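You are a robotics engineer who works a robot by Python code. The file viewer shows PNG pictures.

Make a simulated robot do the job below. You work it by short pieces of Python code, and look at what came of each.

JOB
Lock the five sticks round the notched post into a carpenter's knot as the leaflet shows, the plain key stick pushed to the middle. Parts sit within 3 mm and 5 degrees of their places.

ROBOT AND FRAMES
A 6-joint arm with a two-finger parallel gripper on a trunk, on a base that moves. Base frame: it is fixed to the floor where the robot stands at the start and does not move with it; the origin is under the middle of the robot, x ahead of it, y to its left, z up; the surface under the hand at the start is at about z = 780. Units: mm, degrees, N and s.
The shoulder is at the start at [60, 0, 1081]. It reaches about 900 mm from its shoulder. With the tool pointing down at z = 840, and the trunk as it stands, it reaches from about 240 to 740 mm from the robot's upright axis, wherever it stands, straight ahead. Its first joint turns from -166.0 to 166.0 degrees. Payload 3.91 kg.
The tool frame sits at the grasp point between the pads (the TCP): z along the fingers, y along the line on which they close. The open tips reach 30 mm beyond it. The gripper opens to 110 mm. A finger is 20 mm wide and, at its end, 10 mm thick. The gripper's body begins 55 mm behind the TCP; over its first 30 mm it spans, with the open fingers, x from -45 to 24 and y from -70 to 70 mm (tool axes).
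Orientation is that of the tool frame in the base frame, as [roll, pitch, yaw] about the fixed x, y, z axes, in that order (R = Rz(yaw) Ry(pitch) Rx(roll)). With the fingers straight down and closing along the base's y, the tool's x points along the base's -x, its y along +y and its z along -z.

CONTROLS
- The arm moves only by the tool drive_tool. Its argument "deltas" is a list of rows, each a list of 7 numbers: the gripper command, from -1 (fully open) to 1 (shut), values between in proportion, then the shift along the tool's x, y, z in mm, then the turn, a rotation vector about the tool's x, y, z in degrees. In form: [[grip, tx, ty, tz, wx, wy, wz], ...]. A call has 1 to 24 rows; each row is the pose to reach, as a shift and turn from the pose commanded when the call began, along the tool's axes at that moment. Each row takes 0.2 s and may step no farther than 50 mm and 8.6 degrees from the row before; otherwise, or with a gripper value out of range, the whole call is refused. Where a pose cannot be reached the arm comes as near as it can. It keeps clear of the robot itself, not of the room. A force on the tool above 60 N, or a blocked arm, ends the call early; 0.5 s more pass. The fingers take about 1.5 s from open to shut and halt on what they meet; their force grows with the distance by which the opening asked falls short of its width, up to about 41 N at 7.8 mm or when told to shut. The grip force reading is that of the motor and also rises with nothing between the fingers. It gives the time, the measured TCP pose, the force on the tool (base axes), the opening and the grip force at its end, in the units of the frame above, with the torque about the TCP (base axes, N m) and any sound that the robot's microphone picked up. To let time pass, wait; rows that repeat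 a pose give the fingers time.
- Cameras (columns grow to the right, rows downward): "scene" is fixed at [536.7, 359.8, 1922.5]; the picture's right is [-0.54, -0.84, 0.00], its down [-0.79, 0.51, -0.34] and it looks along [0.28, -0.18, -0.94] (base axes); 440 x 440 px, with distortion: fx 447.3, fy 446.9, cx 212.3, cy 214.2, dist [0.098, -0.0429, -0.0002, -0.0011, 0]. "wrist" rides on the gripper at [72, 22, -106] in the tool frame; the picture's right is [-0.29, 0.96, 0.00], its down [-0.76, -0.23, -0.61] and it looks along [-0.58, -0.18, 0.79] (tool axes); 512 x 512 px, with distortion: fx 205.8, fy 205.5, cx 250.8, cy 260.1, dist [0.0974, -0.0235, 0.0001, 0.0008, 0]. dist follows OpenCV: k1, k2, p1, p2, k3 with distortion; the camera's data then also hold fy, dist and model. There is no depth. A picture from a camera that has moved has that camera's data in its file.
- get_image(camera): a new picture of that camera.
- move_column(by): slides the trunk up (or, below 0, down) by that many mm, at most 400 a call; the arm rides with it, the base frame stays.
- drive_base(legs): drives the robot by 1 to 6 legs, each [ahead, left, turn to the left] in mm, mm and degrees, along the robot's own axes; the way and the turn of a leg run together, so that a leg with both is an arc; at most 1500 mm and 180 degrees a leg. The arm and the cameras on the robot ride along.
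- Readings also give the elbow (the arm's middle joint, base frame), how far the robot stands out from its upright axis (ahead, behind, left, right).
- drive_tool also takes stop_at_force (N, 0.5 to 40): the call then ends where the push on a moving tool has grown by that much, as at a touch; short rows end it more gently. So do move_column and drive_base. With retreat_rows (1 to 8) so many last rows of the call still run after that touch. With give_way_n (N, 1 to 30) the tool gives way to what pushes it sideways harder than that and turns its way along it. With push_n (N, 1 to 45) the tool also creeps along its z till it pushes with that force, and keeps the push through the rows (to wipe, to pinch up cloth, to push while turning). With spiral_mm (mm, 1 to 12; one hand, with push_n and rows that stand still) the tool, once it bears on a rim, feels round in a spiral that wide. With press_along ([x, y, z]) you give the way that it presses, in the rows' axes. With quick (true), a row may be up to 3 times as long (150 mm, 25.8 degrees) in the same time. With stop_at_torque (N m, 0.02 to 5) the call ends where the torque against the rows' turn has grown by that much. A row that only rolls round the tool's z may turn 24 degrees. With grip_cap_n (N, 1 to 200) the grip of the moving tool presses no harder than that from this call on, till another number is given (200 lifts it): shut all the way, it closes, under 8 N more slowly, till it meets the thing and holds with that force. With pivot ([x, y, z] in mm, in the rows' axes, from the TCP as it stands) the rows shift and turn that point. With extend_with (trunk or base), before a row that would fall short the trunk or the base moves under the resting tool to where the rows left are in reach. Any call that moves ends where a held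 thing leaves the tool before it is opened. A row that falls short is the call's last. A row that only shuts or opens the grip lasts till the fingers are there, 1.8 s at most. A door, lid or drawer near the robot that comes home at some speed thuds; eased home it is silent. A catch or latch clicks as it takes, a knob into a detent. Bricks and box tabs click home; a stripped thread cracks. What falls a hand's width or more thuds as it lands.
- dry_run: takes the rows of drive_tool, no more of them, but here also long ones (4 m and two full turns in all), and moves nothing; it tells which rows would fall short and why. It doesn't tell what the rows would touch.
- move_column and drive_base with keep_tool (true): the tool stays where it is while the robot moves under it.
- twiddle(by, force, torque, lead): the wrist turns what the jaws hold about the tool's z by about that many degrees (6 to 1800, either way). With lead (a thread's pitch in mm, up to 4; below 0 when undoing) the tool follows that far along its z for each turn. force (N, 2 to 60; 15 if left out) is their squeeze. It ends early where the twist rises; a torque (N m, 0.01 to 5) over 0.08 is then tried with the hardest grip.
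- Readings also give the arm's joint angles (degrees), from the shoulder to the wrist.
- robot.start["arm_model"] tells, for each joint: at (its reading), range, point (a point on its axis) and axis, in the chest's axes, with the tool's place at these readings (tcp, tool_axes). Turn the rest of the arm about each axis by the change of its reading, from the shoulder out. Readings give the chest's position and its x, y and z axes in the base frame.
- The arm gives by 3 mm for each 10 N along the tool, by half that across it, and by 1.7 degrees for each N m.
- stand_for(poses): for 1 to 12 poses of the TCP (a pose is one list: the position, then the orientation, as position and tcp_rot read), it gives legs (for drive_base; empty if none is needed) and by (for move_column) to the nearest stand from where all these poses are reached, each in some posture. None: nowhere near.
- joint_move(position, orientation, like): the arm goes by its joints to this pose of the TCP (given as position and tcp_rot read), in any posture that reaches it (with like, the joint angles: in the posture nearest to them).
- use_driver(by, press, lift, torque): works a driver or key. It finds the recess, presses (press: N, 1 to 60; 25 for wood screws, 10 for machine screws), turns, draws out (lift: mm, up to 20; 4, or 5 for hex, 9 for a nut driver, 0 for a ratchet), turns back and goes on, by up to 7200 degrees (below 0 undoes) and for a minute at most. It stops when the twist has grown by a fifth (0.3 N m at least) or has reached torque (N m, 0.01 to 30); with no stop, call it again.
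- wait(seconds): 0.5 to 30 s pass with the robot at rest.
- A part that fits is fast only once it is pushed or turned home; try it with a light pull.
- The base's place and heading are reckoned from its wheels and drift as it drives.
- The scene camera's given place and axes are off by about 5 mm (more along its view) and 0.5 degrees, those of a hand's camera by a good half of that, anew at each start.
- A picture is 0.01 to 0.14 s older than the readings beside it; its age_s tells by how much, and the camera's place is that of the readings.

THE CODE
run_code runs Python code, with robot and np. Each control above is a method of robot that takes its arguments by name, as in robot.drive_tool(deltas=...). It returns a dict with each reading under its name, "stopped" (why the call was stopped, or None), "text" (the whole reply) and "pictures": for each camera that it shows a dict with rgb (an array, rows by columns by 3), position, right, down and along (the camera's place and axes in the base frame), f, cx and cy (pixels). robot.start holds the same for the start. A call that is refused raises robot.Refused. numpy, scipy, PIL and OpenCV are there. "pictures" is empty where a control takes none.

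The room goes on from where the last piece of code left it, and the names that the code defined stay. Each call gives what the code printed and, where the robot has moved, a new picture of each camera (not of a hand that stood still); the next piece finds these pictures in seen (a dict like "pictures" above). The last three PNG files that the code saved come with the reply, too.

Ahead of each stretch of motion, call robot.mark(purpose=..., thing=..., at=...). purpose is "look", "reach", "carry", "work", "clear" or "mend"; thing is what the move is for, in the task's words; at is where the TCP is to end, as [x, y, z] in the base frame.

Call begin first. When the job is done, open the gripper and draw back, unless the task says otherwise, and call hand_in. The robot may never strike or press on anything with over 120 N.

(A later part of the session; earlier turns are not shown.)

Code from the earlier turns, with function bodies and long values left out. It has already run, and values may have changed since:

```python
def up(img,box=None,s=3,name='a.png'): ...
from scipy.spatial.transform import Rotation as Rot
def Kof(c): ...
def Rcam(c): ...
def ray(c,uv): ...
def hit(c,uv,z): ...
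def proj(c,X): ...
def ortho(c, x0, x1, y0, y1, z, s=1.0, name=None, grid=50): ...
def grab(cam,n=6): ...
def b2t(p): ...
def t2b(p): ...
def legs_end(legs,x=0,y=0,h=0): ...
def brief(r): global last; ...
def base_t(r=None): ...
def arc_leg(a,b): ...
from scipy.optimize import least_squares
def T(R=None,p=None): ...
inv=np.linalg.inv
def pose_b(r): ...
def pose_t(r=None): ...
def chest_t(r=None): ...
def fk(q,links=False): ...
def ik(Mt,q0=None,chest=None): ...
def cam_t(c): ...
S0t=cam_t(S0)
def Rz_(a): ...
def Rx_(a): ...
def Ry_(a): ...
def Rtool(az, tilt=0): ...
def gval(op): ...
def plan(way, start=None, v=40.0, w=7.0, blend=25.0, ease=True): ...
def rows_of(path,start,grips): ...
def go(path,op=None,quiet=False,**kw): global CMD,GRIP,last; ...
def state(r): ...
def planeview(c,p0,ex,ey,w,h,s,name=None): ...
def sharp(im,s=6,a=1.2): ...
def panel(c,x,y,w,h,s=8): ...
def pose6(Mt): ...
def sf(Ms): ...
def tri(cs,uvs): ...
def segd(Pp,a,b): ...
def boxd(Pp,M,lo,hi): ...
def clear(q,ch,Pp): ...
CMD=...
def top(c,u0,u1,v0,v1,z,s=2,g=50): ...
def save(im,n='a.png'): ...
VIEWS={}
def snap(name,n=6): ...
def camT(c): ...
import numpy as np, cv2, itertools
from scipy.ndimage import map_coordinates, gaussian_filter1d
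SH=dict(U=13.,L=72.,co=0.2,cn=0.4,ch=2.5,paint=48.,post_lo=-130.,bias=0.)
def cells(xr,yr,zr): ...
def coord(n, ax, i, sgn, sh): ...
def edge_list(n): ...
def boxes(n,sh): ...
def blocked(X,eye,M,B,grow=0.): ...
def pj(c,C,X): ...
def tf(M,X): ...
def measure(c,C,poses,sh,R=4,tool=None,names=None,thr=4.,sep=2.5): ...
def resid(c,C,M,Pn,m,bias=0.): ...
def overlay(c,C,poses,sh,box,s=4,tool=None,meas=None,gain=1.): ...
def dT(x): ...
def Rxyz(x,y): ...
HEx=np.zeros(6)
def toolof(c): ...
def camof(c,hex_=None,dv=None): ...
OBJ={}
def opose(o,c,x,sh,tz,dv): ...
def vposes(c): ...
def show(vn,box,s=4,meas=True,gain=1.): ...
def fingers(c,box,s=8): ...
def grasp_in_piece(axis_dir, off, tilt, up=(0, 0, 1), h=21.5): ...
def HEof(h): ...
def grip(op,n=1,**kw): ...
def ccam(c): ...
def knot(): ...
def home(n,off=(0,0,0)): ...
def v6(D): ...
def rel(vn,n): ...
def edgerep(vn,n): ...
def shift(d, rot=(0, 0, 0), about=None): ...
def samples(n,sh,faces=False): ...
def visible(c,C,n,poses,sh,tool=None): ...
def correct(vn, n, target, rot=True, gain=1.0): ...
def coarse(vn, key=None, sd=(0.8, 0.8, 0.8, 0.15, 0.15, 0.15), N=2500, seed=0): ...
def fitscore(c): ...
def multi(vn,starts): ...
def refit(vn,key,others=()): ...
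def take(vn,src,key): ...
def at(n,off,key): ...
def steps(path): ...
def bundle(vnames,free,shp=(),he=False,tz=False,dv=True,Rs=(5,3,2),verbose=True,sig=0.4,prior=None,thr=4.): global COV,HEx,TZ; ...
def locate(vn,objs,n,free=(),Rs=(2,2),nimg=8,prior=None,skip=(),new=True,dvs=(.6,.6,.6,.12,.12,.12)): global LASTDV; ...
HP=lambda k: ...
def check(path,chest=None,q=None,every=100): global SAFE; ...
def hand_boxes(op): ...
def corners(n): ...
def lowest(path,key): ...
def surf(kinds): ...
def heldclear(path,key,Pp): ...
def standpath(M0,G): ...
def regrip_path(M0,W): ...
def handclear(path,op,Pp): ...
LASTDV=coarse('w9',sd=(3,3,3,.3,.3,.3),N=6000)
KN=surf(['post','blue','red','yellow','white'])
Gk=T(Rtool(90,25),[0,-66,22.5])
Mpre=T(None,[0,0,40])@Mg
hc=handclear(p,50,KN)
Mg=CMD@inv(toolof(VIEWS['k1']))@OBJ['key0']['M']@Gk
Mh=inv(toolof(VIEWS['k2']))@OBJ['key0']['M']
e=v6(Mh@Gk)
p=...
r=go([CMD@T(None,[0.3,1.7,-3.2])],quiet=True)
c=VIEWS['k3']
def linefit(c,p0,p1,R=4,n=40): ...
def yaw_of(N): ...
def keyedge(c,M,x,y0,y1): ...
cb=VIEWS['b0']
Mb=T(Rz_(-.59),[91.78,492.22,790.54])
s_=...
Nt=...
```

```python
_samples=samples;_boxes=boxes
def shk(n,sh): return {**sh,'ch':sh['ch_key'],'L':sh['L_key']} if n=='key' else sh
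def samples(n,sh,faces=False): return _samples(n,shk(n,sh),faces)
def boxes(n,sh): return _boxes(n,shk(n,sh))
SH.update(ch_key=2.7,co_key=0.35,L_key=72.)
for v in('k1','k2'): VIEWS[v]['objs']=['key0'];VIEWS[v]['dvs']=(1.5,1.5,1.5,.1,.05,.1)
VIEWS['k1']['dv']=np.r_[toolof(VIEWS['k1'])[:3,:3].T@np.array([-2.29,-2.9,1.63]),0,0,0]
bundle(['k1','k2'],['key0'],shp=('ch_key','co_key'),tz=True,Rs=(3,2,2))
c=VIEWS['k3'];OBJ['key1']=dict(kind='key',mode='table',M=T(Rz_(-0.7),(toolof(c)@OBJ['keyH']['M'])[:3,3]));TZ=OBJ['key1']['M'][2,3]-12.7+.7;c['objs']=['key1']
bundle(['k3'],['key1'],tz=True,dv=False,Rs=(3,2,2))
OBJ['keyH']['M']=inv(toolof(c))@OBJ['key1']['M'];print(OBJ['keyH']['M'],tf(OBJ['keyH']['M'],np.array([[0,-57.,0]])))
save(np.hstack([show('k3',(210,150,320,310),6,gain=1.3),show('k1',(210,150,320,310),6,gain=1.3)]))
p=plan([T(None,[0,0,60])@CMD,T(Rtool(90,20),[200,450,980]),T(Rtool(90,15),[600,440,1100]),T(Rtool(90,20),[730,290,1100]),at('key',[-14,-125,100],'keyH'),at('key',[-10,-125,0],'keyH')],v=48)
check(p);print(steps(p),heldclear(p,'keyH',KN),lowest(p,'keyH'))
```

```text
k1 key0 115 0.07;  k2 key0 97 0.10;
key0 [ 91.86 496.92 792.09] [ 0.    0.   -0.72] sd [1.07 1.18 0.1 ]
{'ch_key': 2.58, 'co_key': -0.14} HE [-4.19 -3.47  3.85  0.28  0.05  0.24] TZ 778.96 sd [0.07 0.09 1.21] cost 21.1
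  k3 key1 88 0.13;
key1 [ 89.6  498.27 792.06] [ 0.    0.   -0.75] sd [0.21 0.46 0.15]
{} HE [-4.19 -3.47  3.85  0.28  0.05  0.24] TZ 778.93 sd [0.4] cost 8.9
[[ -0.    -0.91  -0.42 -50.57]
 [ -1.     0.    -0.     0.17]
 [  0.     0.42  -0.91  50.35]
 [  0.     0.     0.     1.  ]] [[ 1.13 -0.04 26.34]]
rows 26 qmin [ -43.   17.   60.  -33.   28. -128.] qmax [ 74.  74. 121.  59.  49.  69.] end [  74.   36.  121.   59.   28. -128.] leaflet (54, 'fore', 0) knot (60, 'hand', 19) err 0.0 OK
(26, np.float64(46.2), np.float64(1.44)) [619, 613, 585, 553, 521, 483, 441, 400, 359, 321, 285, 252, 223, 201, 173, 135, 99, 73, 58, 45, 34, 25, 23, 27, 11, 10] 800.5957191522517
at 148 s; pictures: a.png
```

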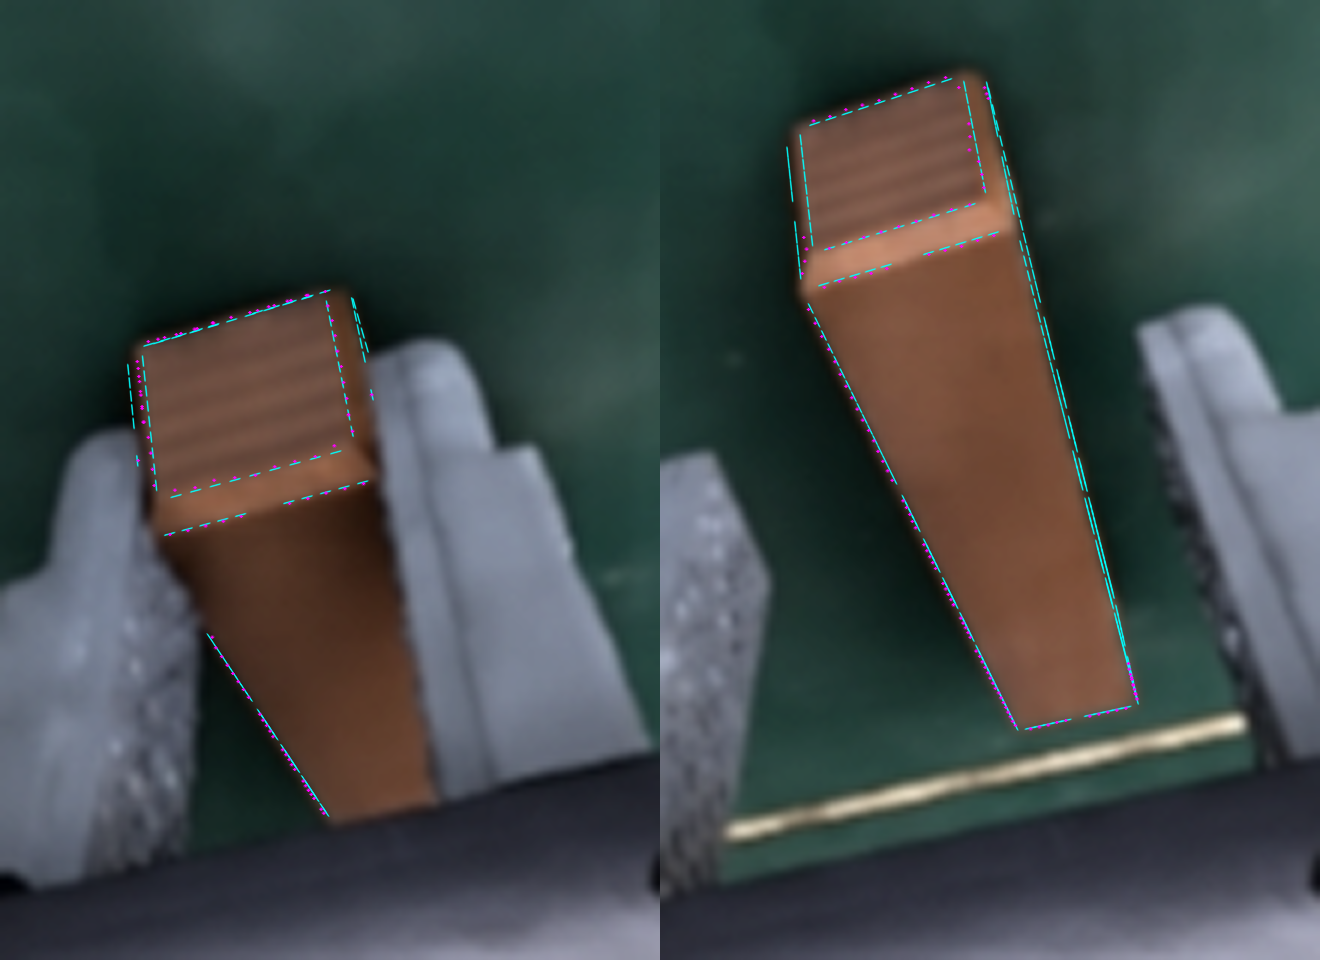

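```python
def xat(c,N,v,z):
    p=camof(c)[:3,3];return p[0]-(N[1]*(v-p[1])+N[2]*(z-p[2]))/N[0]
for x in(-12.8,12.8):
    N,s_=keyedge(cb,Mb,x,-65,30);print('b0',[xat(cb,N,v,803.3) for v in(430,520)])
    N,s_=keyedge(VIEWS['k1'],OBJ['key0']['M'],x,-65,65);print('k1',[xat(VIEWS['k1'],N,v,805.2) for v in(430,560)],s_)
k3=snap('k3b',16)
def crop(c,box,s,g=1.): x0,y0,x1,y1=box;return cv2.resize(np.clip(255*(c['rgb'][y0:y1,x0:x1]/255.)**g*1.2,0,255).astype(np.uint8),None,fx=s,fy=s,interpolation=cv2.INTER_CUBIC)
save(np.hstack([crop(VIEWS['k2'],(225,192,290,262),11,.6),crop(k3,(225,192,290,262),11,.6)]))
save(np.hstack([top(ccam(cb),60,120,405,585,803.3,6,10),top(ccam(VIEWS['k1']),60,120,405,585,805.2,6,10),top(S0t,50,110,405,585,805.5,6,10),top(S0t,378,438,460,640,805.5,6,10)]),'b.png')
```

```text
b0 [np.float64(78.34097679767446), np.float64(79.27751943617969)]
k1 [np.float64(77.86059568775278), np.float64(79.58508722322911)] 0.19683305195962142
b0 [np.float64(103.89307401574435), np.float64(104.8108097462101)]
k1 [np.float64(104.14014669820409), np.float64(105.81083764008686)] 0.02516613492391713
at 148 s; pictures: a.png, b.png
```

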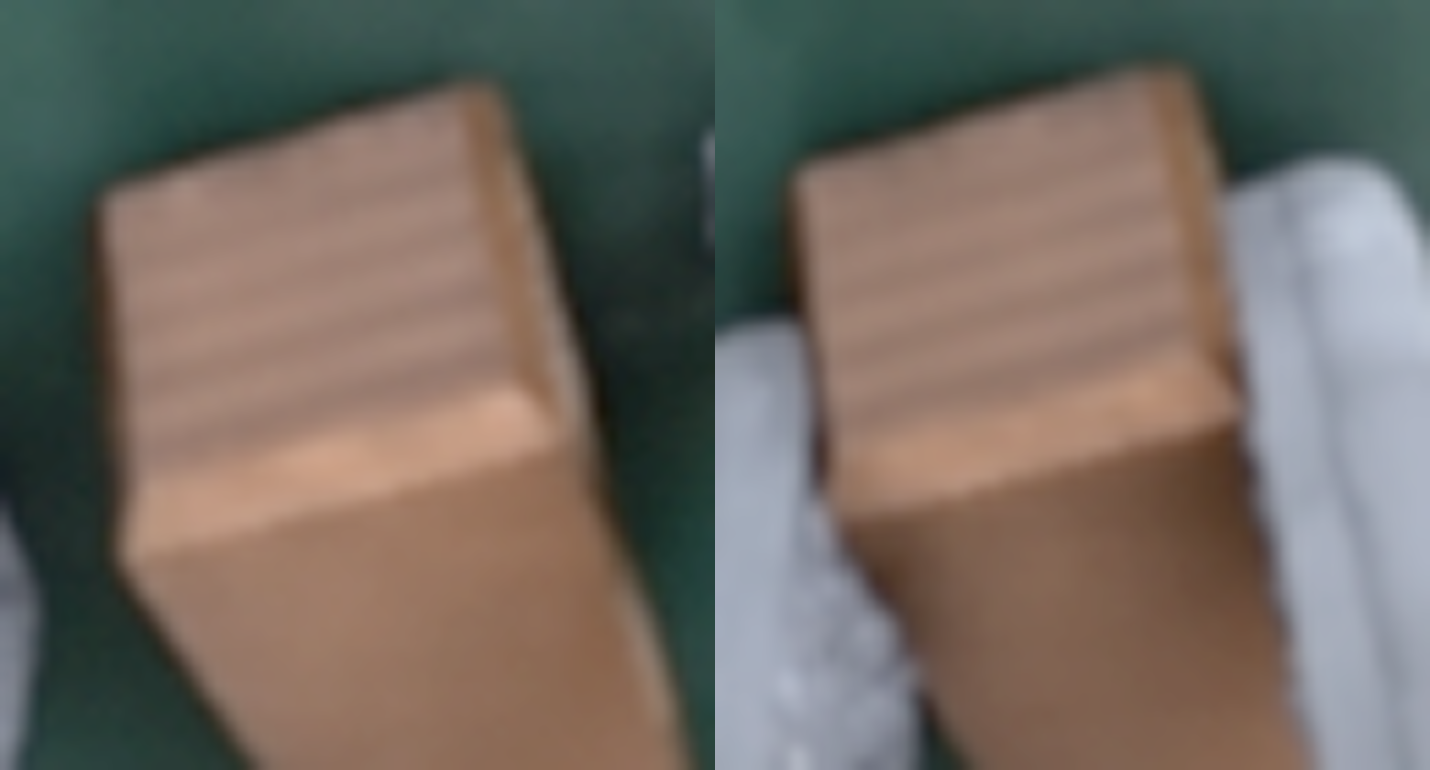

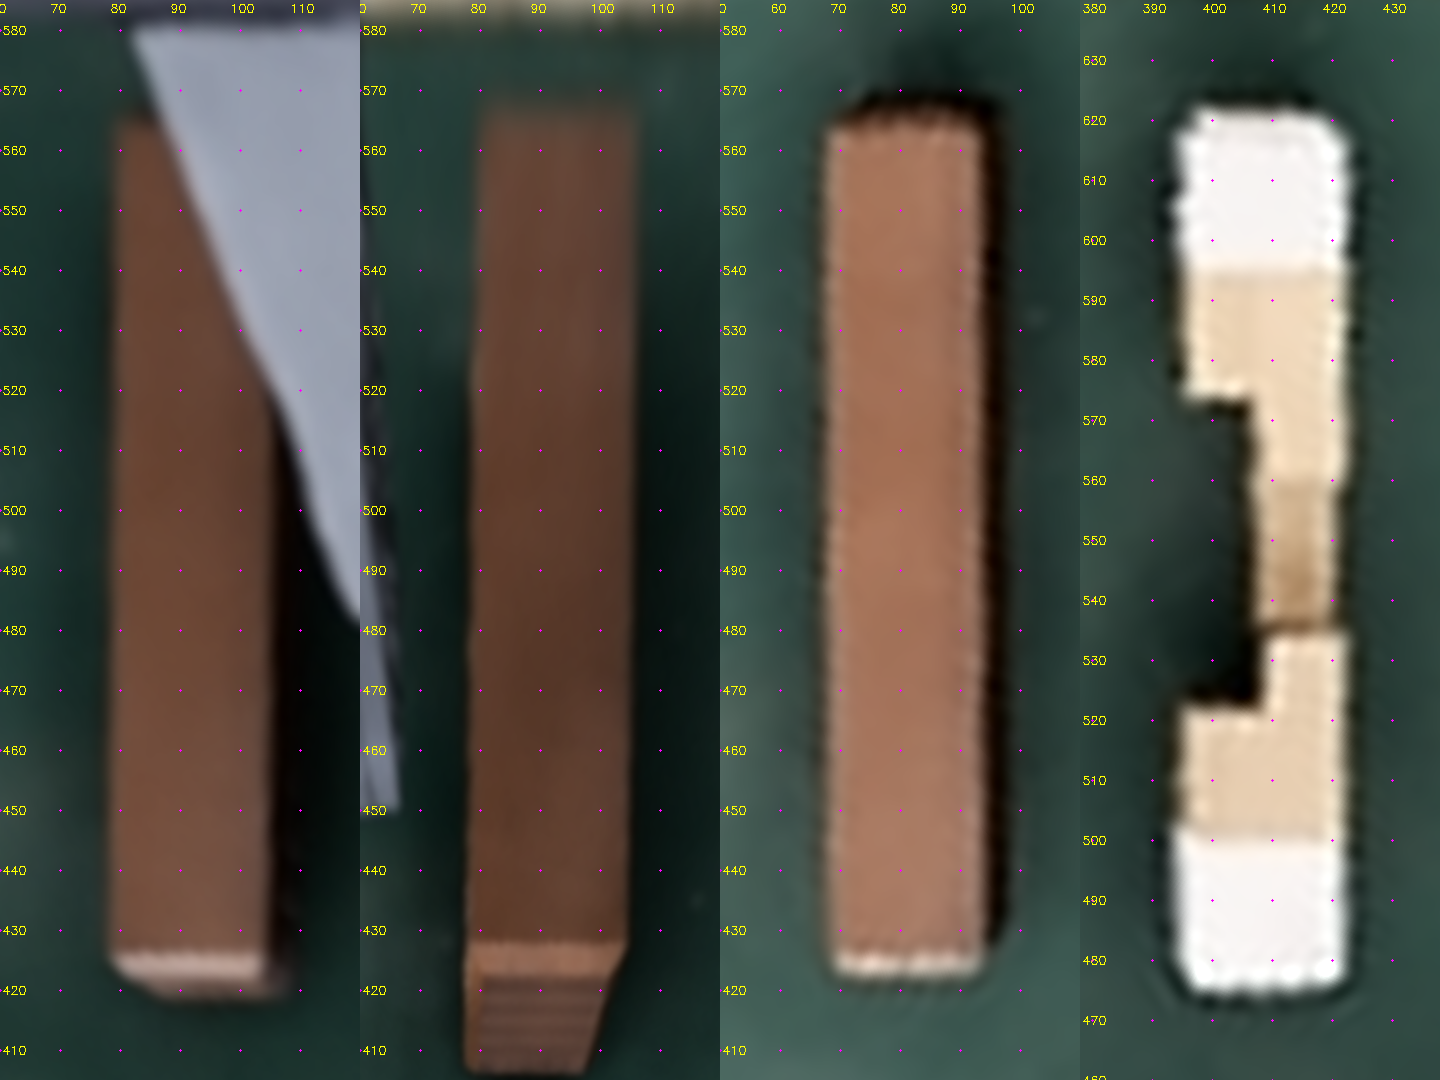

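```python
def edge3(c,M,a,b,R=2.):
    uv=pj(c,camof(c),tf(M,np.array([a,b],float)));t=(uv[1]-uv[0])/np.linalg.norm(uv[1]-uv[0]);nr=np.array([-t[1],t[0]])
    q=(uv[0]+np.linspace(0,1,30)[:,None]*(uv[1]-uv[0]))[:,None]+np.arange(-5,5.01,.05)[None,:,None]*nr
    img=(c['rgb']/255.)**2.2
    prof=np.stack([map_coordinates(img[...,k],[q[...,1],q[...,0]],order=3).mean(0) for k in range(3)],-1)
    s=np.arange(-5,5.01,.05);g=np.abs(gaussian_filter1d(prof[:,2],6,order=1));g[np.abs(s)>R]=0
    return uv.mean(0)+s[g.argmax()]*nr
def onplane(c,M,uv,ax,val):
    cc=ccam(c);p=tf(inv(M),cc['position'][None])[0];d=ray(cc,[uv])[0]@M[:3,:3];return p+d*(val-p[ax])/d[ax]
k3['dv']=np.zeros(6)
for nm,c,M in(('k1',VIEWS['k1'],OBJ['key0']['M']),('k2',VIEWS['k2'],OBJ['key0']['M']),('k3',k3,toolof(k3)@OBJ['keyH']['M'])):
    L_=onplane(c,M,edge3(c,M,[10.5,-72,-7],[10.5,-72,7]),1,-72)[0];R_=onplane(c,M,edge3(c,M,[-10.5,-72,-7],[-10.5,-72,7],1.5),1,-72)[0]
    T_=onplane(c,M,edge3(c,M,[-7,-69.4,13.1],[7,-69.4,13.1]),1,-69.4)[2];B_=onplane(c,M,edge3(c,M,[-7,-72,-10.5],[7,-72,-10.5]),1,-72)[2]
    print(nm,'left right',L_,R_,'w',L_-R_,'top bottom',T_,B_,'cam',tf(inv(M),camof(c)[None,:3,3]))
```

```text
k1 left right 11.17879351962177 -9.728544766981571 w 20.90733828660334 top bottom 13.278137000637358 -10.786056755895686 cam [[ -16.21 -175.84  123.3 ]]
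k2 left right 10.9955648625243 -10.258914282853148 w 21.25447914537745 top bottom 13.24310877416211 -10.640021040773334 cam [[ -17.13 -172.04   84.71]]
k3 left right 10.836911102587646 -10.533595915375788 w 21.370507017963433 top bottom 13.132812944801316 -10.599426872756396 cam [[ -18.45 -172.76   87.61]]
at 148 s; pictures: none, as the robot has not moved
```

```python
SH.update(ch_key=2.45,co_key=0.2)
M=OBJ['keyH']['M'];M[:3,3]=HEof(HEx)[:3,3]-M[:3,:3]@[-18.1,-170.4,85.5];print(M,tf(inv(M),np.array([[-10.,13,30],[10,13,30],[0,0,0]])))
p=plan([T(None,[0,0,50])@CMD,T(Rtool(90,20),[200,445,980]),T(Rtool(90,15),[600,420,1095]),T(Rtool(90,20),[725,280,1095]),at('key',[-16,-125,85],'keyH'),at('key',[-12,-120,0],'keyH')],v=49)
check(p);hc=heldclear(p,'keyH',KN);print(steps(p),hc)
if SAFE and min(hc)>=10:
    robot.mark(purpose='carry',thing='plain key stick',at=list(t2b(at('key',[0,-100,0],'keyH')[:3,3])))
    r=go(p)
    c=snap('k4',10);c['objs']=['keyH','white','yellow','red','blue','post'];c['skip']=('keyH',);c['dv']=LASTDV.copy()
    save(show('k4',(110,70,340,310),5))
```

```text
[[ -0.    -0.91  -0.42 -49.31]
 [ -1.     0.    -0.     0.51]
 [  0.     0.42  -0.91  47.44]
 [  0.     0.     0.     1.  ]] [[-12.65 -42.95  -0.77]
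 [-12.7  -61.09  -9.2 ]
 [  0.21 -64.71  22.25]]
rows 24 qmin [ -43.   19.   60.  -33.   27. -128.] qmax [ 73.  74. 121.  61.  48.  69.] end [  73.   36.  121.   61.   27. -128.] leaflet (54, 'fore', 0) knot (55, 'hand', 17) err 0.0 OK
(24, np.float64(48.5), np.float64(1.45)) [619, 607, 575, 543, 509, 466, 421, 377, 334, 293, 255, 221, 193, 165, 131, 95, 70, 52, 36, 22, 12, 26, 13, 12]
t 153.7 pos [748.   99.  949.2] err [-0.  -0.8 -2.9] rot err [ 0.25 -0.4  -0.05] F [-1.  -0.3 -0.4] Tq [-0.04 -0.02  0.05] op 24.7 gf 41.4 q [  72.7   36.8  121.4   62.5   26.9 -130. ]
   joints allow a turn about the tool's z of [300.0, -40.0]
at 154 s; pictures: scene, wrist, a.png
```

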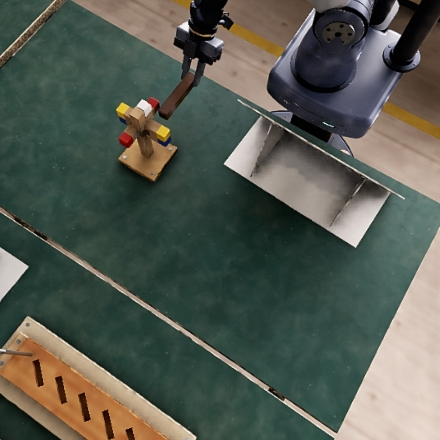

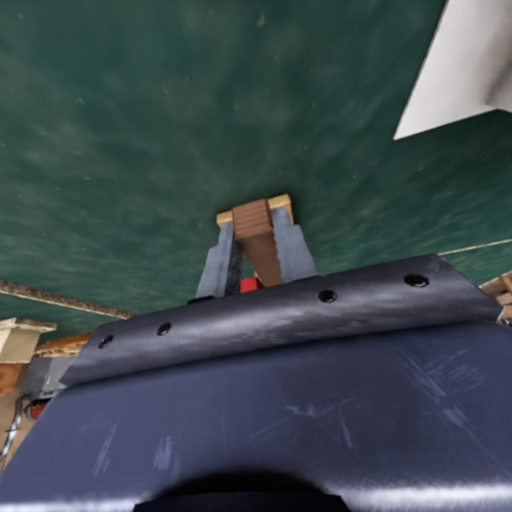

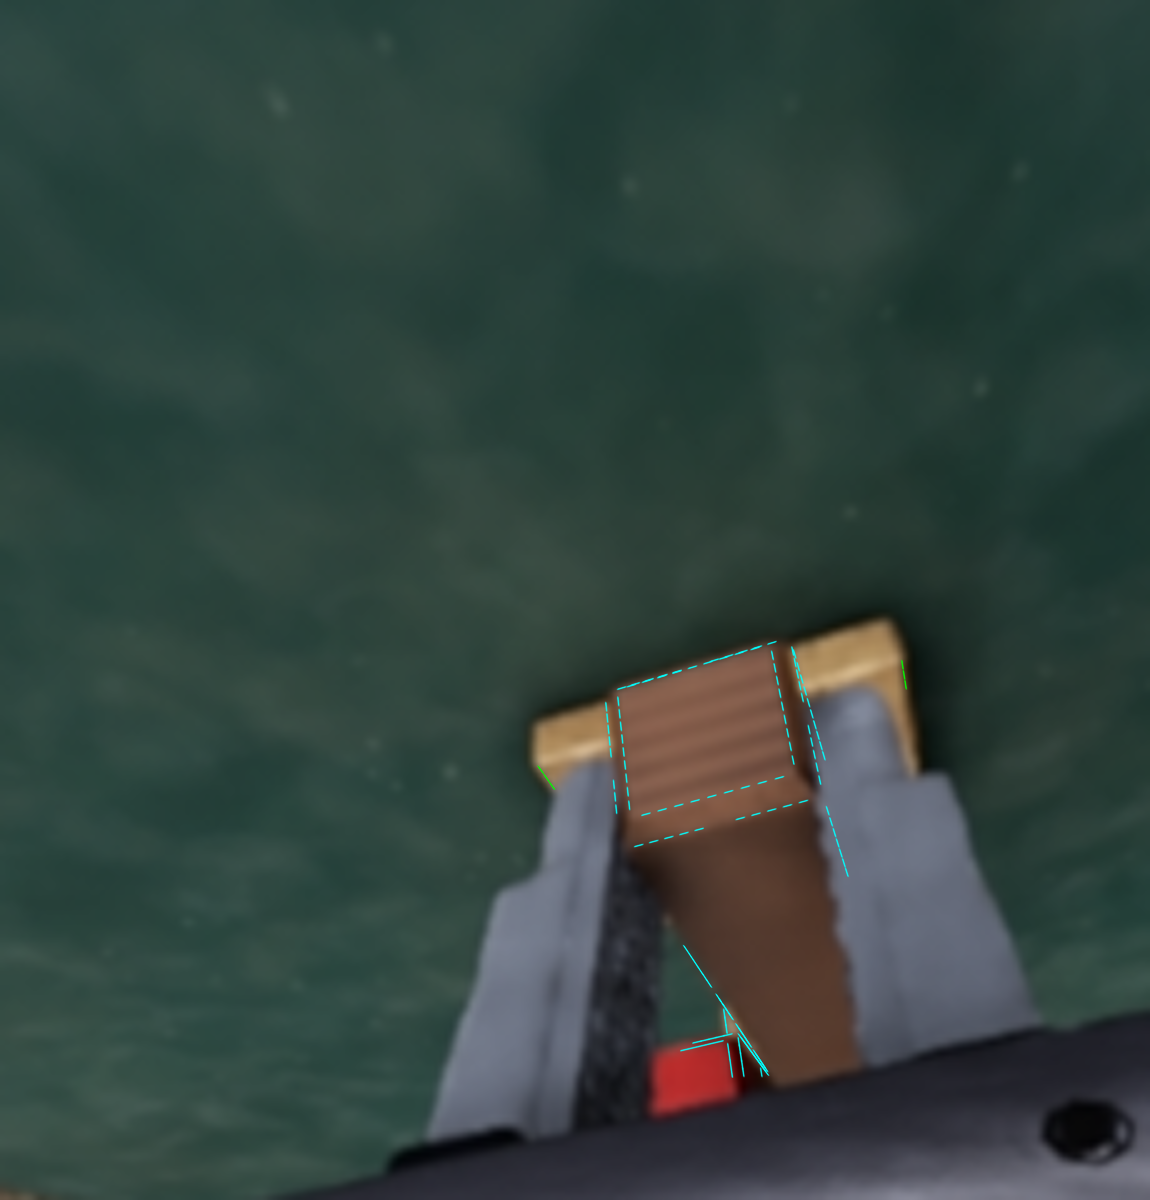

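```python
def scene_view(vn,objs):
    c=cam_t(grab('scene',10));c['op']=0;VIEWS[vn]=c;c['objs']=objs;return c
def scene_fit(c,poses,C0,Rs=(4,3,2,2)):
    C=C0.copy();kc=knot()[:3,3];b=0.3
    for R in Rs:
        m=measure(c,C,poses,SH,R,None,[n for n in poses if n!='key'],sep=1.8);Pn={n:samples(n,SH)[0] for n in m}
        mv=lambda x:T(None,kc)@dT(x[:6])@T(None,-kc)@C
        def f(x):
            out=[x[:6]/[10,10,10,.5,.5,.5]]
            for n in m:
                e=resid(c,mv(x),poses[n],Pn[n],m[n],x[6]);out.append(m[n]['w']*np.sign(e)*.3*np.sqrt(np.log1p((e/.3)**2))/.3)
            return np.concatenate(out)
        s=least_squares(f,np.r_[np.zeros(6),b]);C=mv(s.x);b=s.x[6]
    return C,b
c=VIEWS['k4'];S6=cam_t(grab('scene',10));poses=vposes(c)
Cs,bs=scene_fit(S6,poses,T(None,[5,-7,0])@camT(S6));print(v6(Cs@inv(camT(S6))),bs)
print('key rel',v6(rel('k4','key')))
for v in('w9','w10','w13','w14','w15','w16','k4'):
    cc=VIEWS[v];Mt=toolof(cc)@dT(cc['dv']);print(v,Mt[:3,3]-cc['cmd'][:3,3],Rot.from_matrix(Mt[:3,:3]@cc['cmd'][:3,:3].T).as_rotvec(degrees=True))
save(overlay(S6,Cs,poses,SH,(105,60,210,190),10))
save(np.hstack([show('k4',(230,260,275,300),14,gain=1.5),crop(c,(230,260,275,300),14,.6)]),'b.png')
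```

```text
[-7.01 -1.36  8.23 -0.34  0.58 -1.04] 0.1118271234081017
key rel [ -10.67 -120.82    0.38   -0.14    0.     -0.07]
w9 [ 0.37 -2.72 -0.13] [-0.24  0.57  0.03]
w10 [ 0.51 -2.62  0.39] [-0.32  0.72  0.07]
w13 [ 2.43 -1.79  0.01] [-0.31  0.4   0.19]
w14 [ 1.72 -1.54  0.17] [-0.32  0.3   0.16]
w15 [ 1.75 -2.09  0.77] [-0.21 -0.11  0.09]
w16 [ 0.86 -1.51  0.71] [-0.19 -0.16 -0.09]
k4 [ 1.24 -0.78  0.54] [-0.14  0.   -0.07]
at 154 s; pictures: a.png, b.png
```

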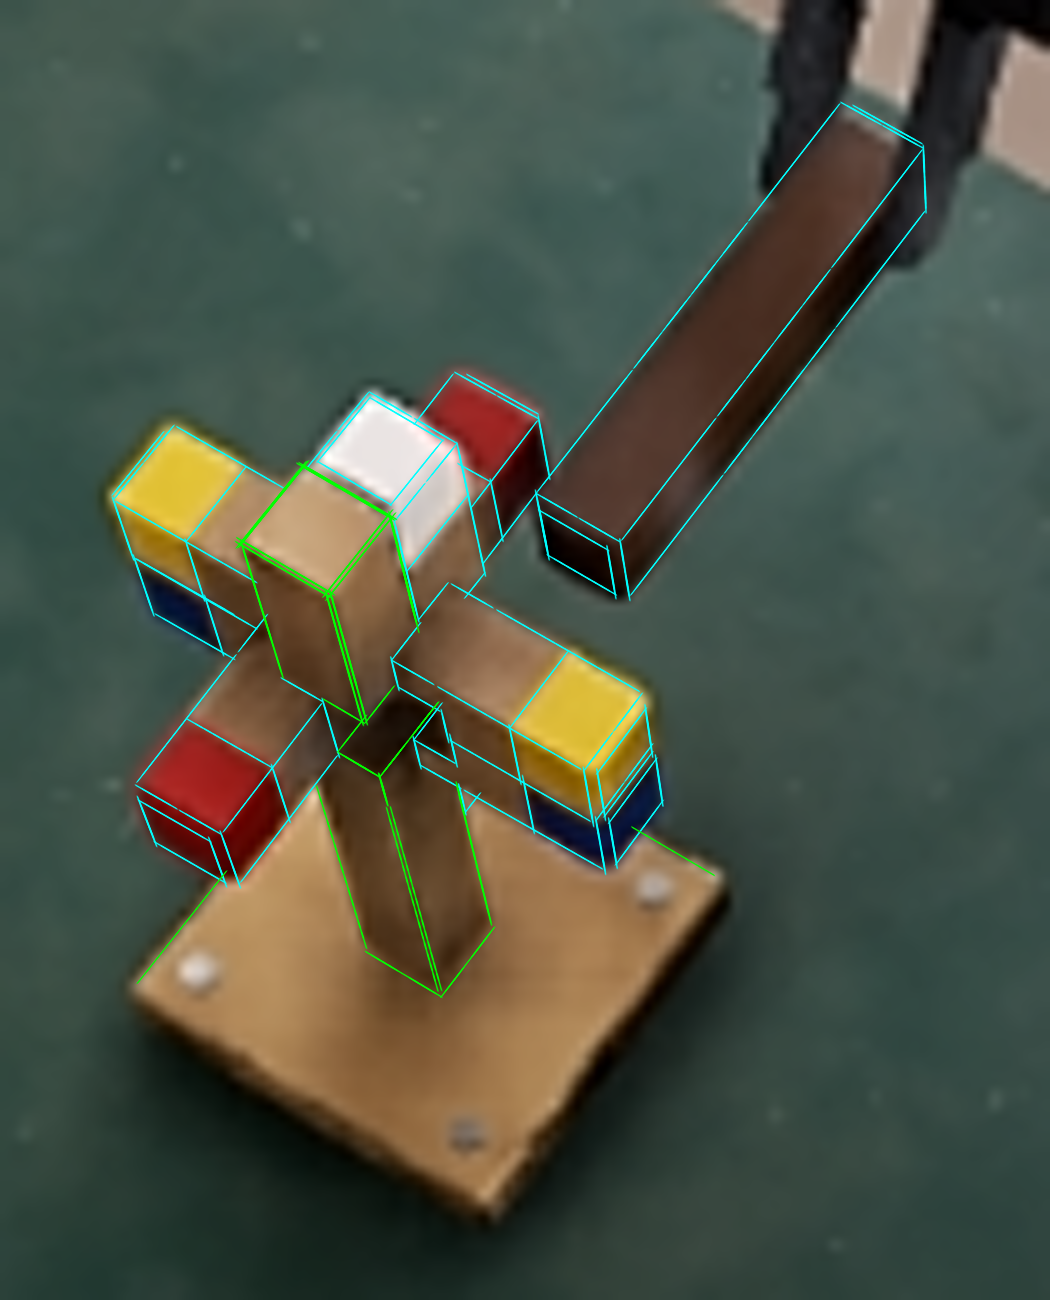

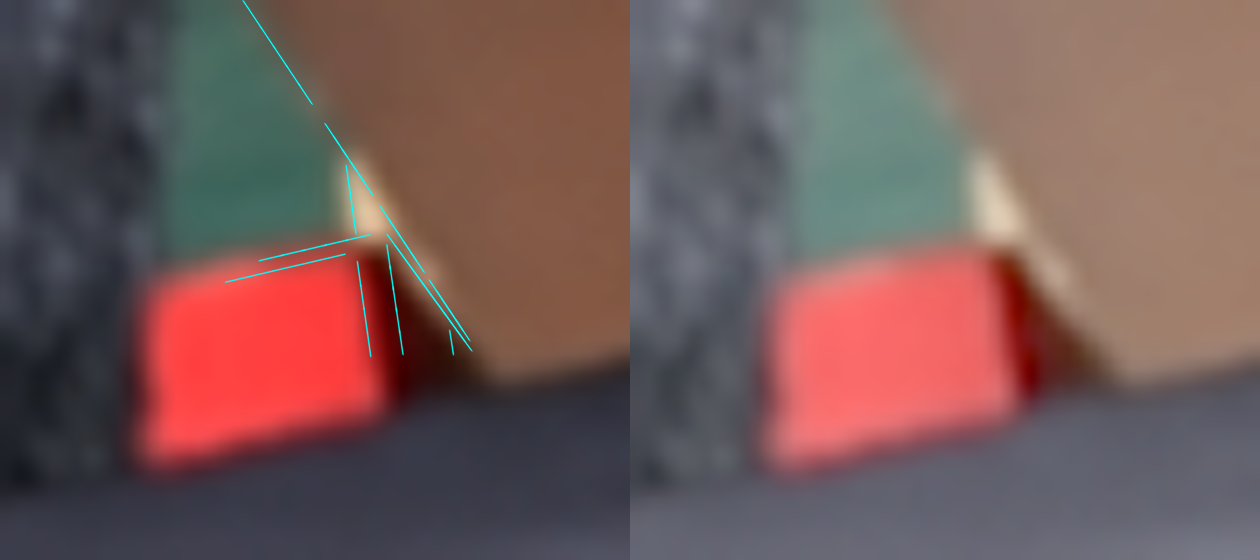

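```python
robot.mark(purpose='work',thing='plain key stick',at=list(t2b(at('key',[0,-34,0],'keyH')[:3,3])))
r=go(plan([correct('k4','key',[-0.3,-106,0]),correct('k4','key',[-0.1,-78,0])],v=4,blend=3,ease=False),stop_at_force=6)
c=snap('k5',8);c['objs']=['keyH','white','yellow','red','blue','post'];c['skip']=('keyH',);c['dv']=LASTDV.copy();print('key rel',v6(rel('k5','key')))
S6=cam_t(grab('scene',6))
save(overlay(S6,Cs,vposes(c),SH,(105,60,210,190),8));save(show('k5',(190,150,330,310),6),'b.png')
```

```text
STOPPED stopped in row 10: the force on the tool changed by as much as was asked; the commanded pose now lies on the row's line, as far along as the tool got
t 156.1 pos [759.1 124.6 949.2] err [0. 0. 0.] rot err [0. 0. 0.] F [ 0.2 -0.7  0.3] Tq [ 0.06 -0.01  0.04] op 24.7 gf 41.7 q [  68.9   38.1  118.1   61.1   26.8 -124.5]
   joints allow a turn about the tool's z of [290.0, -50.0]
   stopped in row 10 the force on the tool changed by as much as was asked; the commanded pose now lies on the row's line, as far along as the tool got
key rel [  1.16 -96.4   -0.03  -0.13  -0.01  -0.07]
at 156 s; pictures: scene, wrist, a.png, b.png
```

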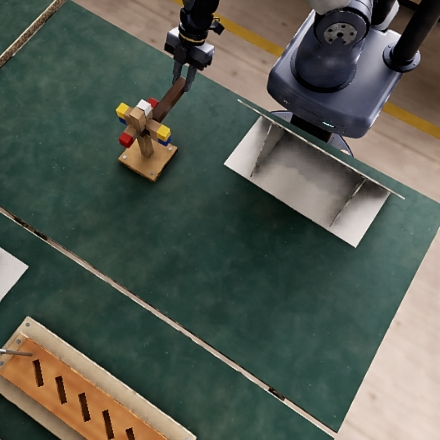

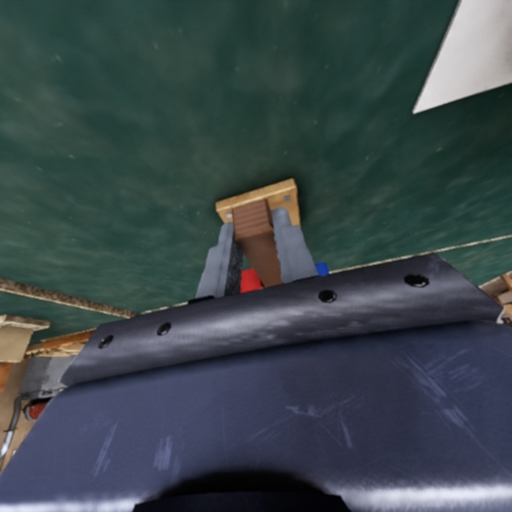

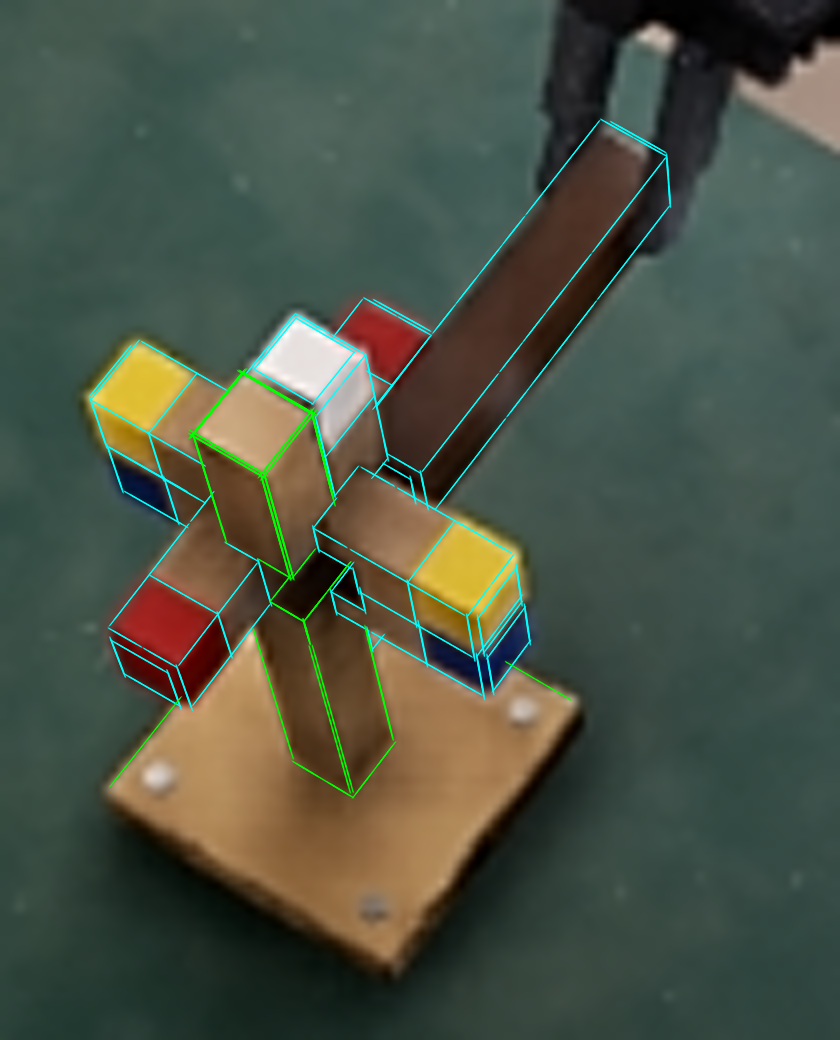

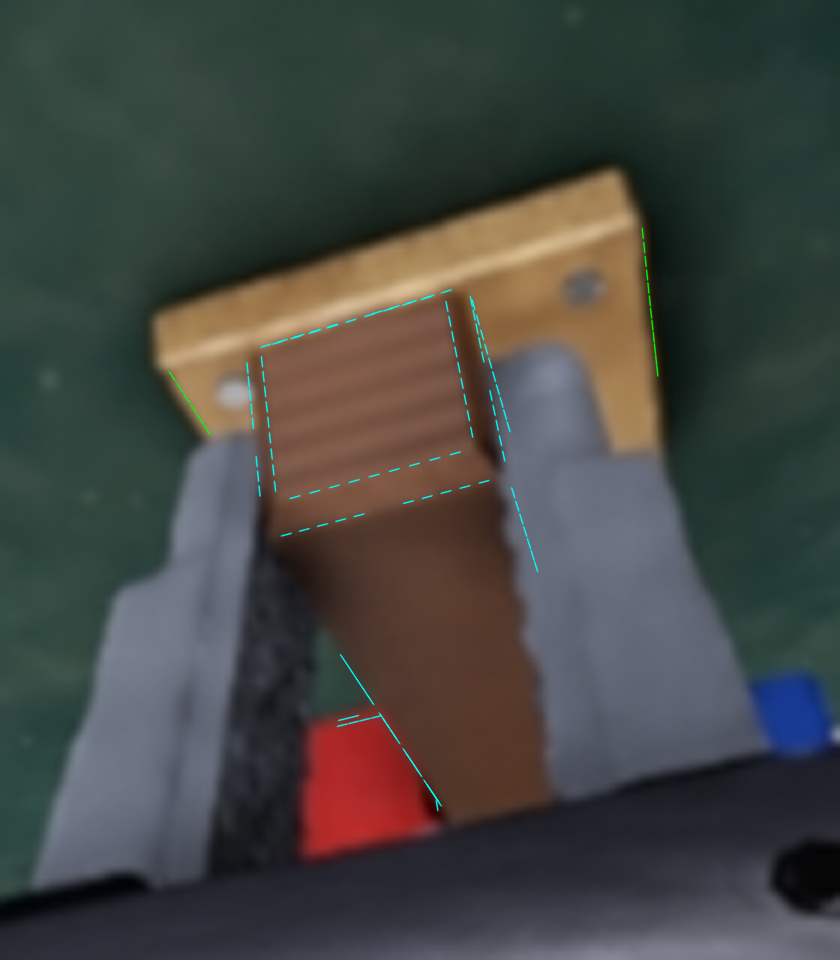

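```python
def hand_boxes(op):
    h=op/2
    return np.array([([-10.3,h+.3,-60],[10.3,h+11.5,30.5]),([-10.3,-h-11.5,-60],[10.3,-h-.3,30.5]),([-10.5,h+1,-60],[10.5,h+18,10]),([-10.5,-h-18,-60],[10.5,-h-1,10]),([-45,-80,-90],[24,80,-55])])
def kfit(vn,dvs=(1.2,1.2,1.2,.1,.1,.1)):
    c=VIEWS[vn];c['dv0']=VIEWS['w16']['dv'].copy();c['dvs']=dvs;c['dv']=c['dv0'].copy()
    bundle([vn],[],Rs=(3,2));D=rel(vn,'key');print(vn,'key rel',v6(D),'tip',tf(D,np.array([[0,72.,0]])),'sd',np.sqrt(np.diag(COV)))
def redline(vn,xs=(-8,-3)):
    # height of red's lower end edge as seen, against the model
    c=VIEWS[vn];M=OBJ['red']['M'];uv=pj(c,camof(c),tf(M,np.array([[xs[0],-70,-12.8],[xs[1],-70,-12.8]])));t=(uv[1]-uv[0])/np.linalg.norm(uv[1]-uv[0]);nr=np.array([-t[1],t[0]])
    s=np.arange(-5,5.01,.05);q=(uv[0]+np.linspace(0,1,20)[:,None]*(uv[1]-uv[0]))[:,None]+s[None,:,None]*nr;out=[]
    for k in(1,0):
        pr=map_coordinates((c['rgb'][...,k]/255.)**2.2,[q[...,1],q[...,0]],order=3).mean(0);g=np.abs(gaussian_filter1d(pr,6,order=1));g[np.abs(s)>3.5]=0
        out.append(onplane(c,M,uv.mean(0)+s[g.argmax()]*nr,1,-70 if k else -72)[2])
    print(vn,'red silhouette z (model -12.8)',round(out[0],2),'bright face edge z (model -10.6)',round(out[1],2))
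for v in('k4','k5'):
    redline(v);kfit(v);redline(v)
for v in('w9','w13','w16'): redline(v)
save(show('k5',(205,170,335,305),9,gain=1.3))
```

```text
k4 red silhouette z (model -12.8) -13.19 bright face edge z (model -10.6) -10.53
  k4 post 11 0.11;
k4 key rel [ -11.39 -120.82    0.78   -0.13    0.01   -0.06] tip [[-11.32 -48.82   0.62]] sd [1.15 0.43 0.95 0.1  0.1  0.1 ]
k4 red silhouette z (model -12.8) -12.87 bright face edge z (model -10.6) -10.2
k5 red silhouette z (model -12.8) -14.27 bright face edge z (model -10.6) -10.64
  k5 red 1 1.10;  k5 post 20 0.21;
k5 key rel [ -0.11 -96.38   0.56  -0.12   0.01  -0.04] tip [[ -0.05 -24.39   0.41]] sd [1.12 0.41 0.79 0.1  0.1  0.1 ]
k5 red silhouette z (model -12.8) -13.23 bright face edge z (model -10.6) -10.39
w9 red silhouette z (model -12.8) -13.68 bright face edge z (model -10.6) -12.07
w13 red silhouette z (model -12.8) -14.82 bright face edge z (model -10.6) -10.91
w16 red silhouette z (model -12.8) -16.34 bright face edge z (model -10.6) -12.12
at 156 s; pictures: a.png
```

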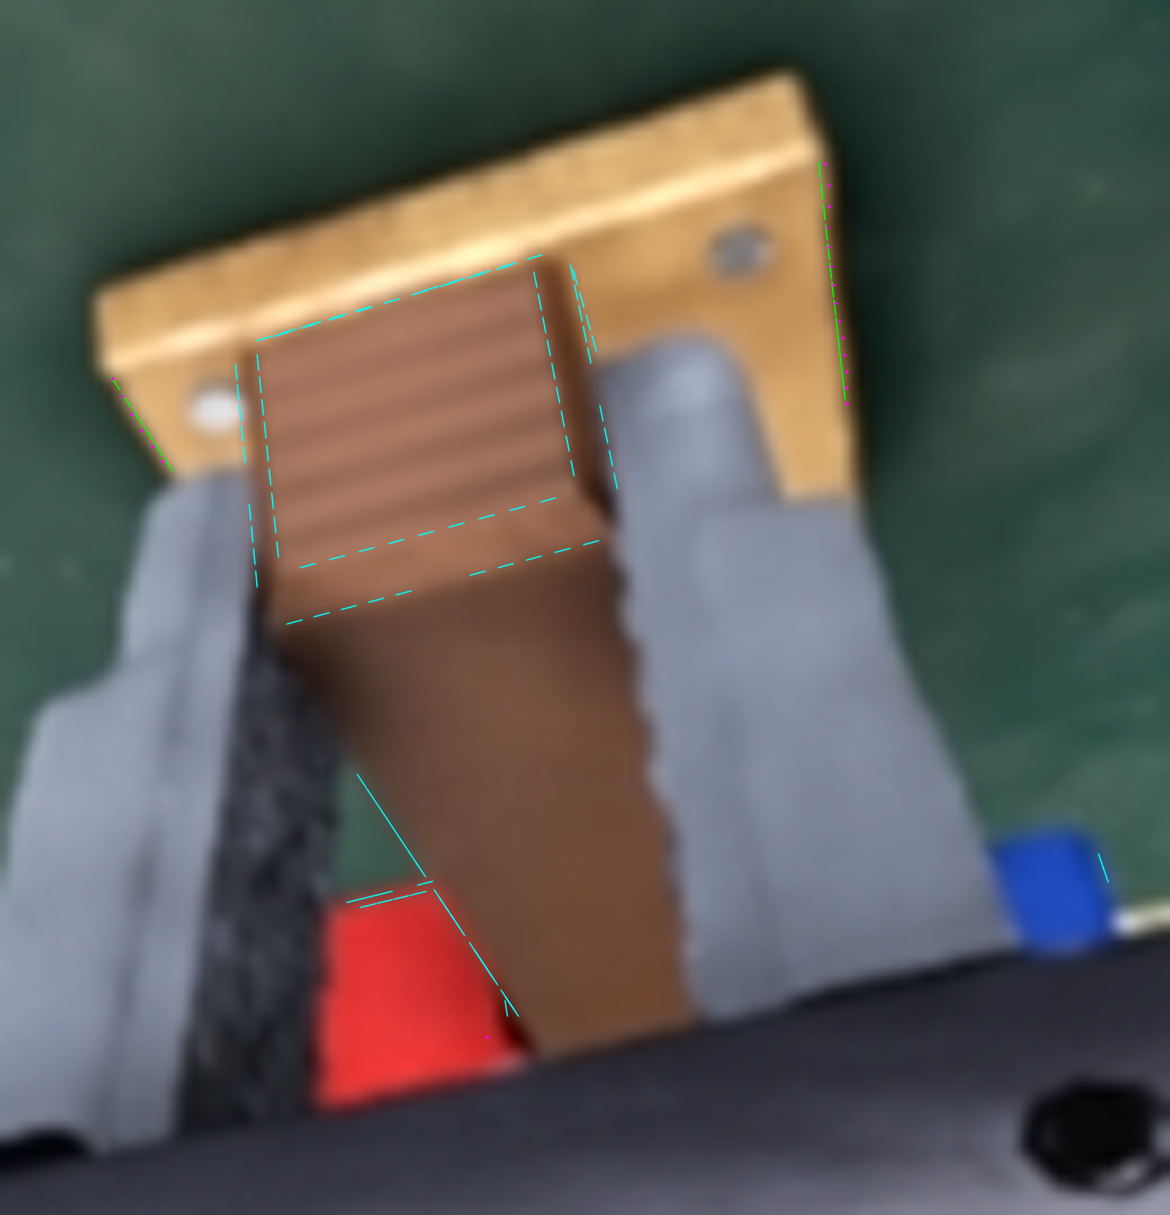

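```python
r=robot.wait(seconds=1.0);last=r;state(r);print(r['text'])
N,s_=keyedge(VIEWS['k5'],vposes(VIEWS['k5'])['key'],12.8,-55,-38)
for v in('k3b','k4','k5'):
    cc=VIEWS[v];M=toolof(cc)@dT(cc['dv'])@OBJ['keyH']['M'];N,s_=keyedge(cc,M,12.8,-50,-36 if v=='k5' else -10)
    p_=tf(inv(M),camof(cc)[None,:3,3])[0];n_=N@M[:3,:3]
    print(v,[round(p_[2]-(n_[0]*(12.8-p_[0])+n_[1]*(y-p_[1]))/n_[2],2) for y in(-45,-10,72)],s_)
```

```text
t 157.1 pos [759.1 124.6 949.2] err [0. 0. 0.] rot err [0. 0. 0.] F [ 0.1  0.8 -0.4] Tq [0.06 0.02 0.04] op 24.7 gf 41.5 q [  68.9   38.1  118.1   61.1   26.8 -124.4]
   mean force [-0.27, 0.09, -0.3]
t: 157.1
position: [1193.6, 25.9, 949.2]
tcp_rot: [-179.6, 25.2, -66.4]
contact_force: [-0.2, 0.8, -0.4]
mean force: [-0.27, 0.09, -0.3]
ft_torque: [0.05, 0.04, 0.04]
opening: 24.7
grip_force: 41.5
joint angles: [68.9, 38.1, 0.0, 118.1, 61.1, 26.8, -124.4]
elbow: [1152.9, -132.1, 1455.5]
trunk travel left (down, up): [-590.0, 0.0]
robot x, y, heading: [1036.5, -330.1, 114.2]
stands out: [296.0, 296.0, 296.0, 348.0]
chest position: [1036.2, -329.0, 1149.2]
chest axes: [[-0.4093, 0.9124, -0.0001], [-0.9124, -0.4093, 0.0004], [0.0003, 0.0002, 1.0]]
k3b [np.float64(13.83), np.float64(11.6), np.float64(6.36)] 0.5089919589809073
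k4 [np.float64(12.69), np.float64(12.53), np.float64(12.18)] 0.21755297647691182
k5 [np.float64(14.52), np.float64(3.73), np.float64(-21.55)] 0.8884405605982431
at 157 s; pictures: scene, wrist
```

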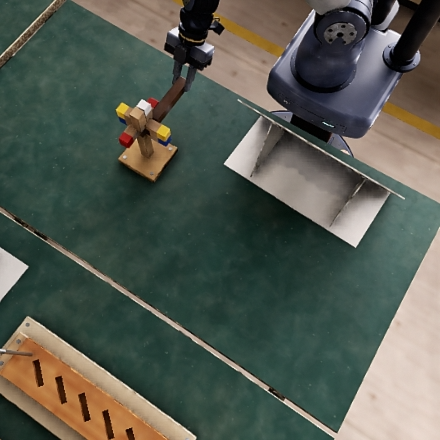

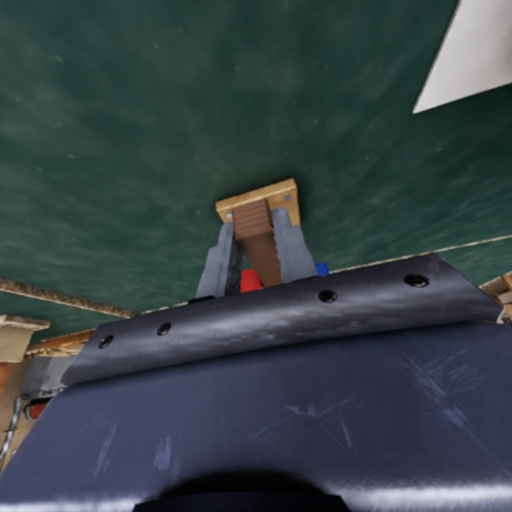

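```python
M=shift([0,2.0,0])
r=go(plan([M],v=0.7,ease=False)+[M,M,M],stop_at_force=14)
```

```text
t 158.7 pos [759.8 126.1 950.8] err [ 0.7 -0.5  1.6] rot err [0. 0. 0.] F [-0.8  0.  -1.5] Tq [ 0.02 -0.01  0.05] op 24.7 gf 40.9 q [  68.6   38.1  117.9   61.    26.7 -124.1]
   mean force [0.04, 0.16, 0.07]
   joints allow a turn about the tool's z of [290.0, -50.0]
at 159 s; pictures: scene, wrist
```

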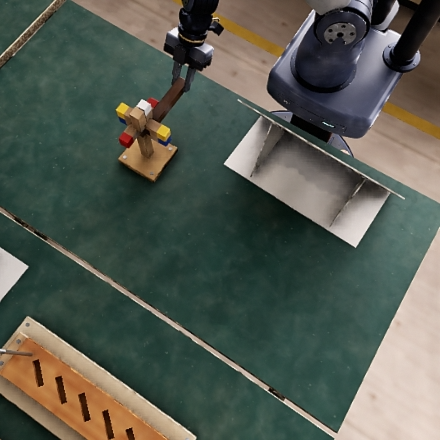

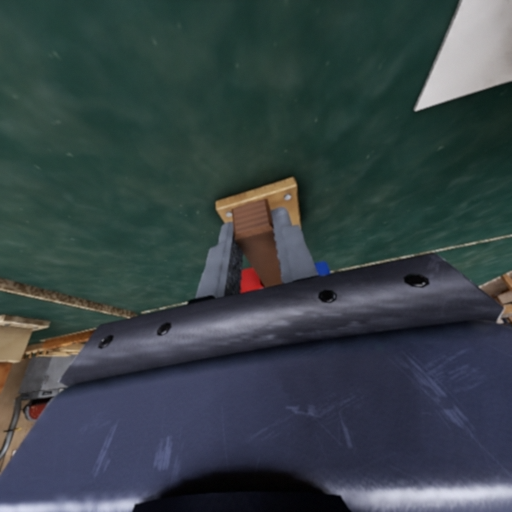

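```python
r=go(plan([shift([0,30,0])],v=2,ease=False),stop_at_force=9)
def kview(vn):
    c=snap(vn,8);c['objs']=['keyH','white','yellow','red','blue','post'];c['skip']=('keyH',);kfit(vn)
    S=cam_t(grab('scene',6))
    save(np.hstack([overlay(S,Cs,vposes(c),SH,(105,60,210,190),6),show(vn,(190,150,350,306),5)]));return c
c=kview('k6')
```

```text
STOPPED stopped in row 9: the force on the tool changed by as much as was asked; the commanded pose now lies on the row's line, as far along as the tool got
t 161.0 pos [760.3 138.4 949.8] err [0. 0. 0.] rot err [0. 0. 0.] F [-0.4 -0.1  0.4] Tq [0.05 0.06 0.17] op 24.7 gf 40.9 q [  66.6   38.3  117.1   61.    26.5 -122.2]
   joints allow a turn about the tool's z of [290.0, -50.0]
   stopped in row 9 the force on the tool changed by as much as was asked; the commanded pose now lies on the row's line, as far along as the tool got
  k6 red 10 0.07;  k6 blue 1 0.58;  k6 post 28 0.10;
k6 key rel [ -0.55 -81.53   1.07   0.05   0.04   0.21] tip [[-0.81 -9.53  1.14]] sd [0.73 0.38 0.7  0.09 0.1  0.1 ]
at 161 s; pictures: scene, wrist, a.png
```

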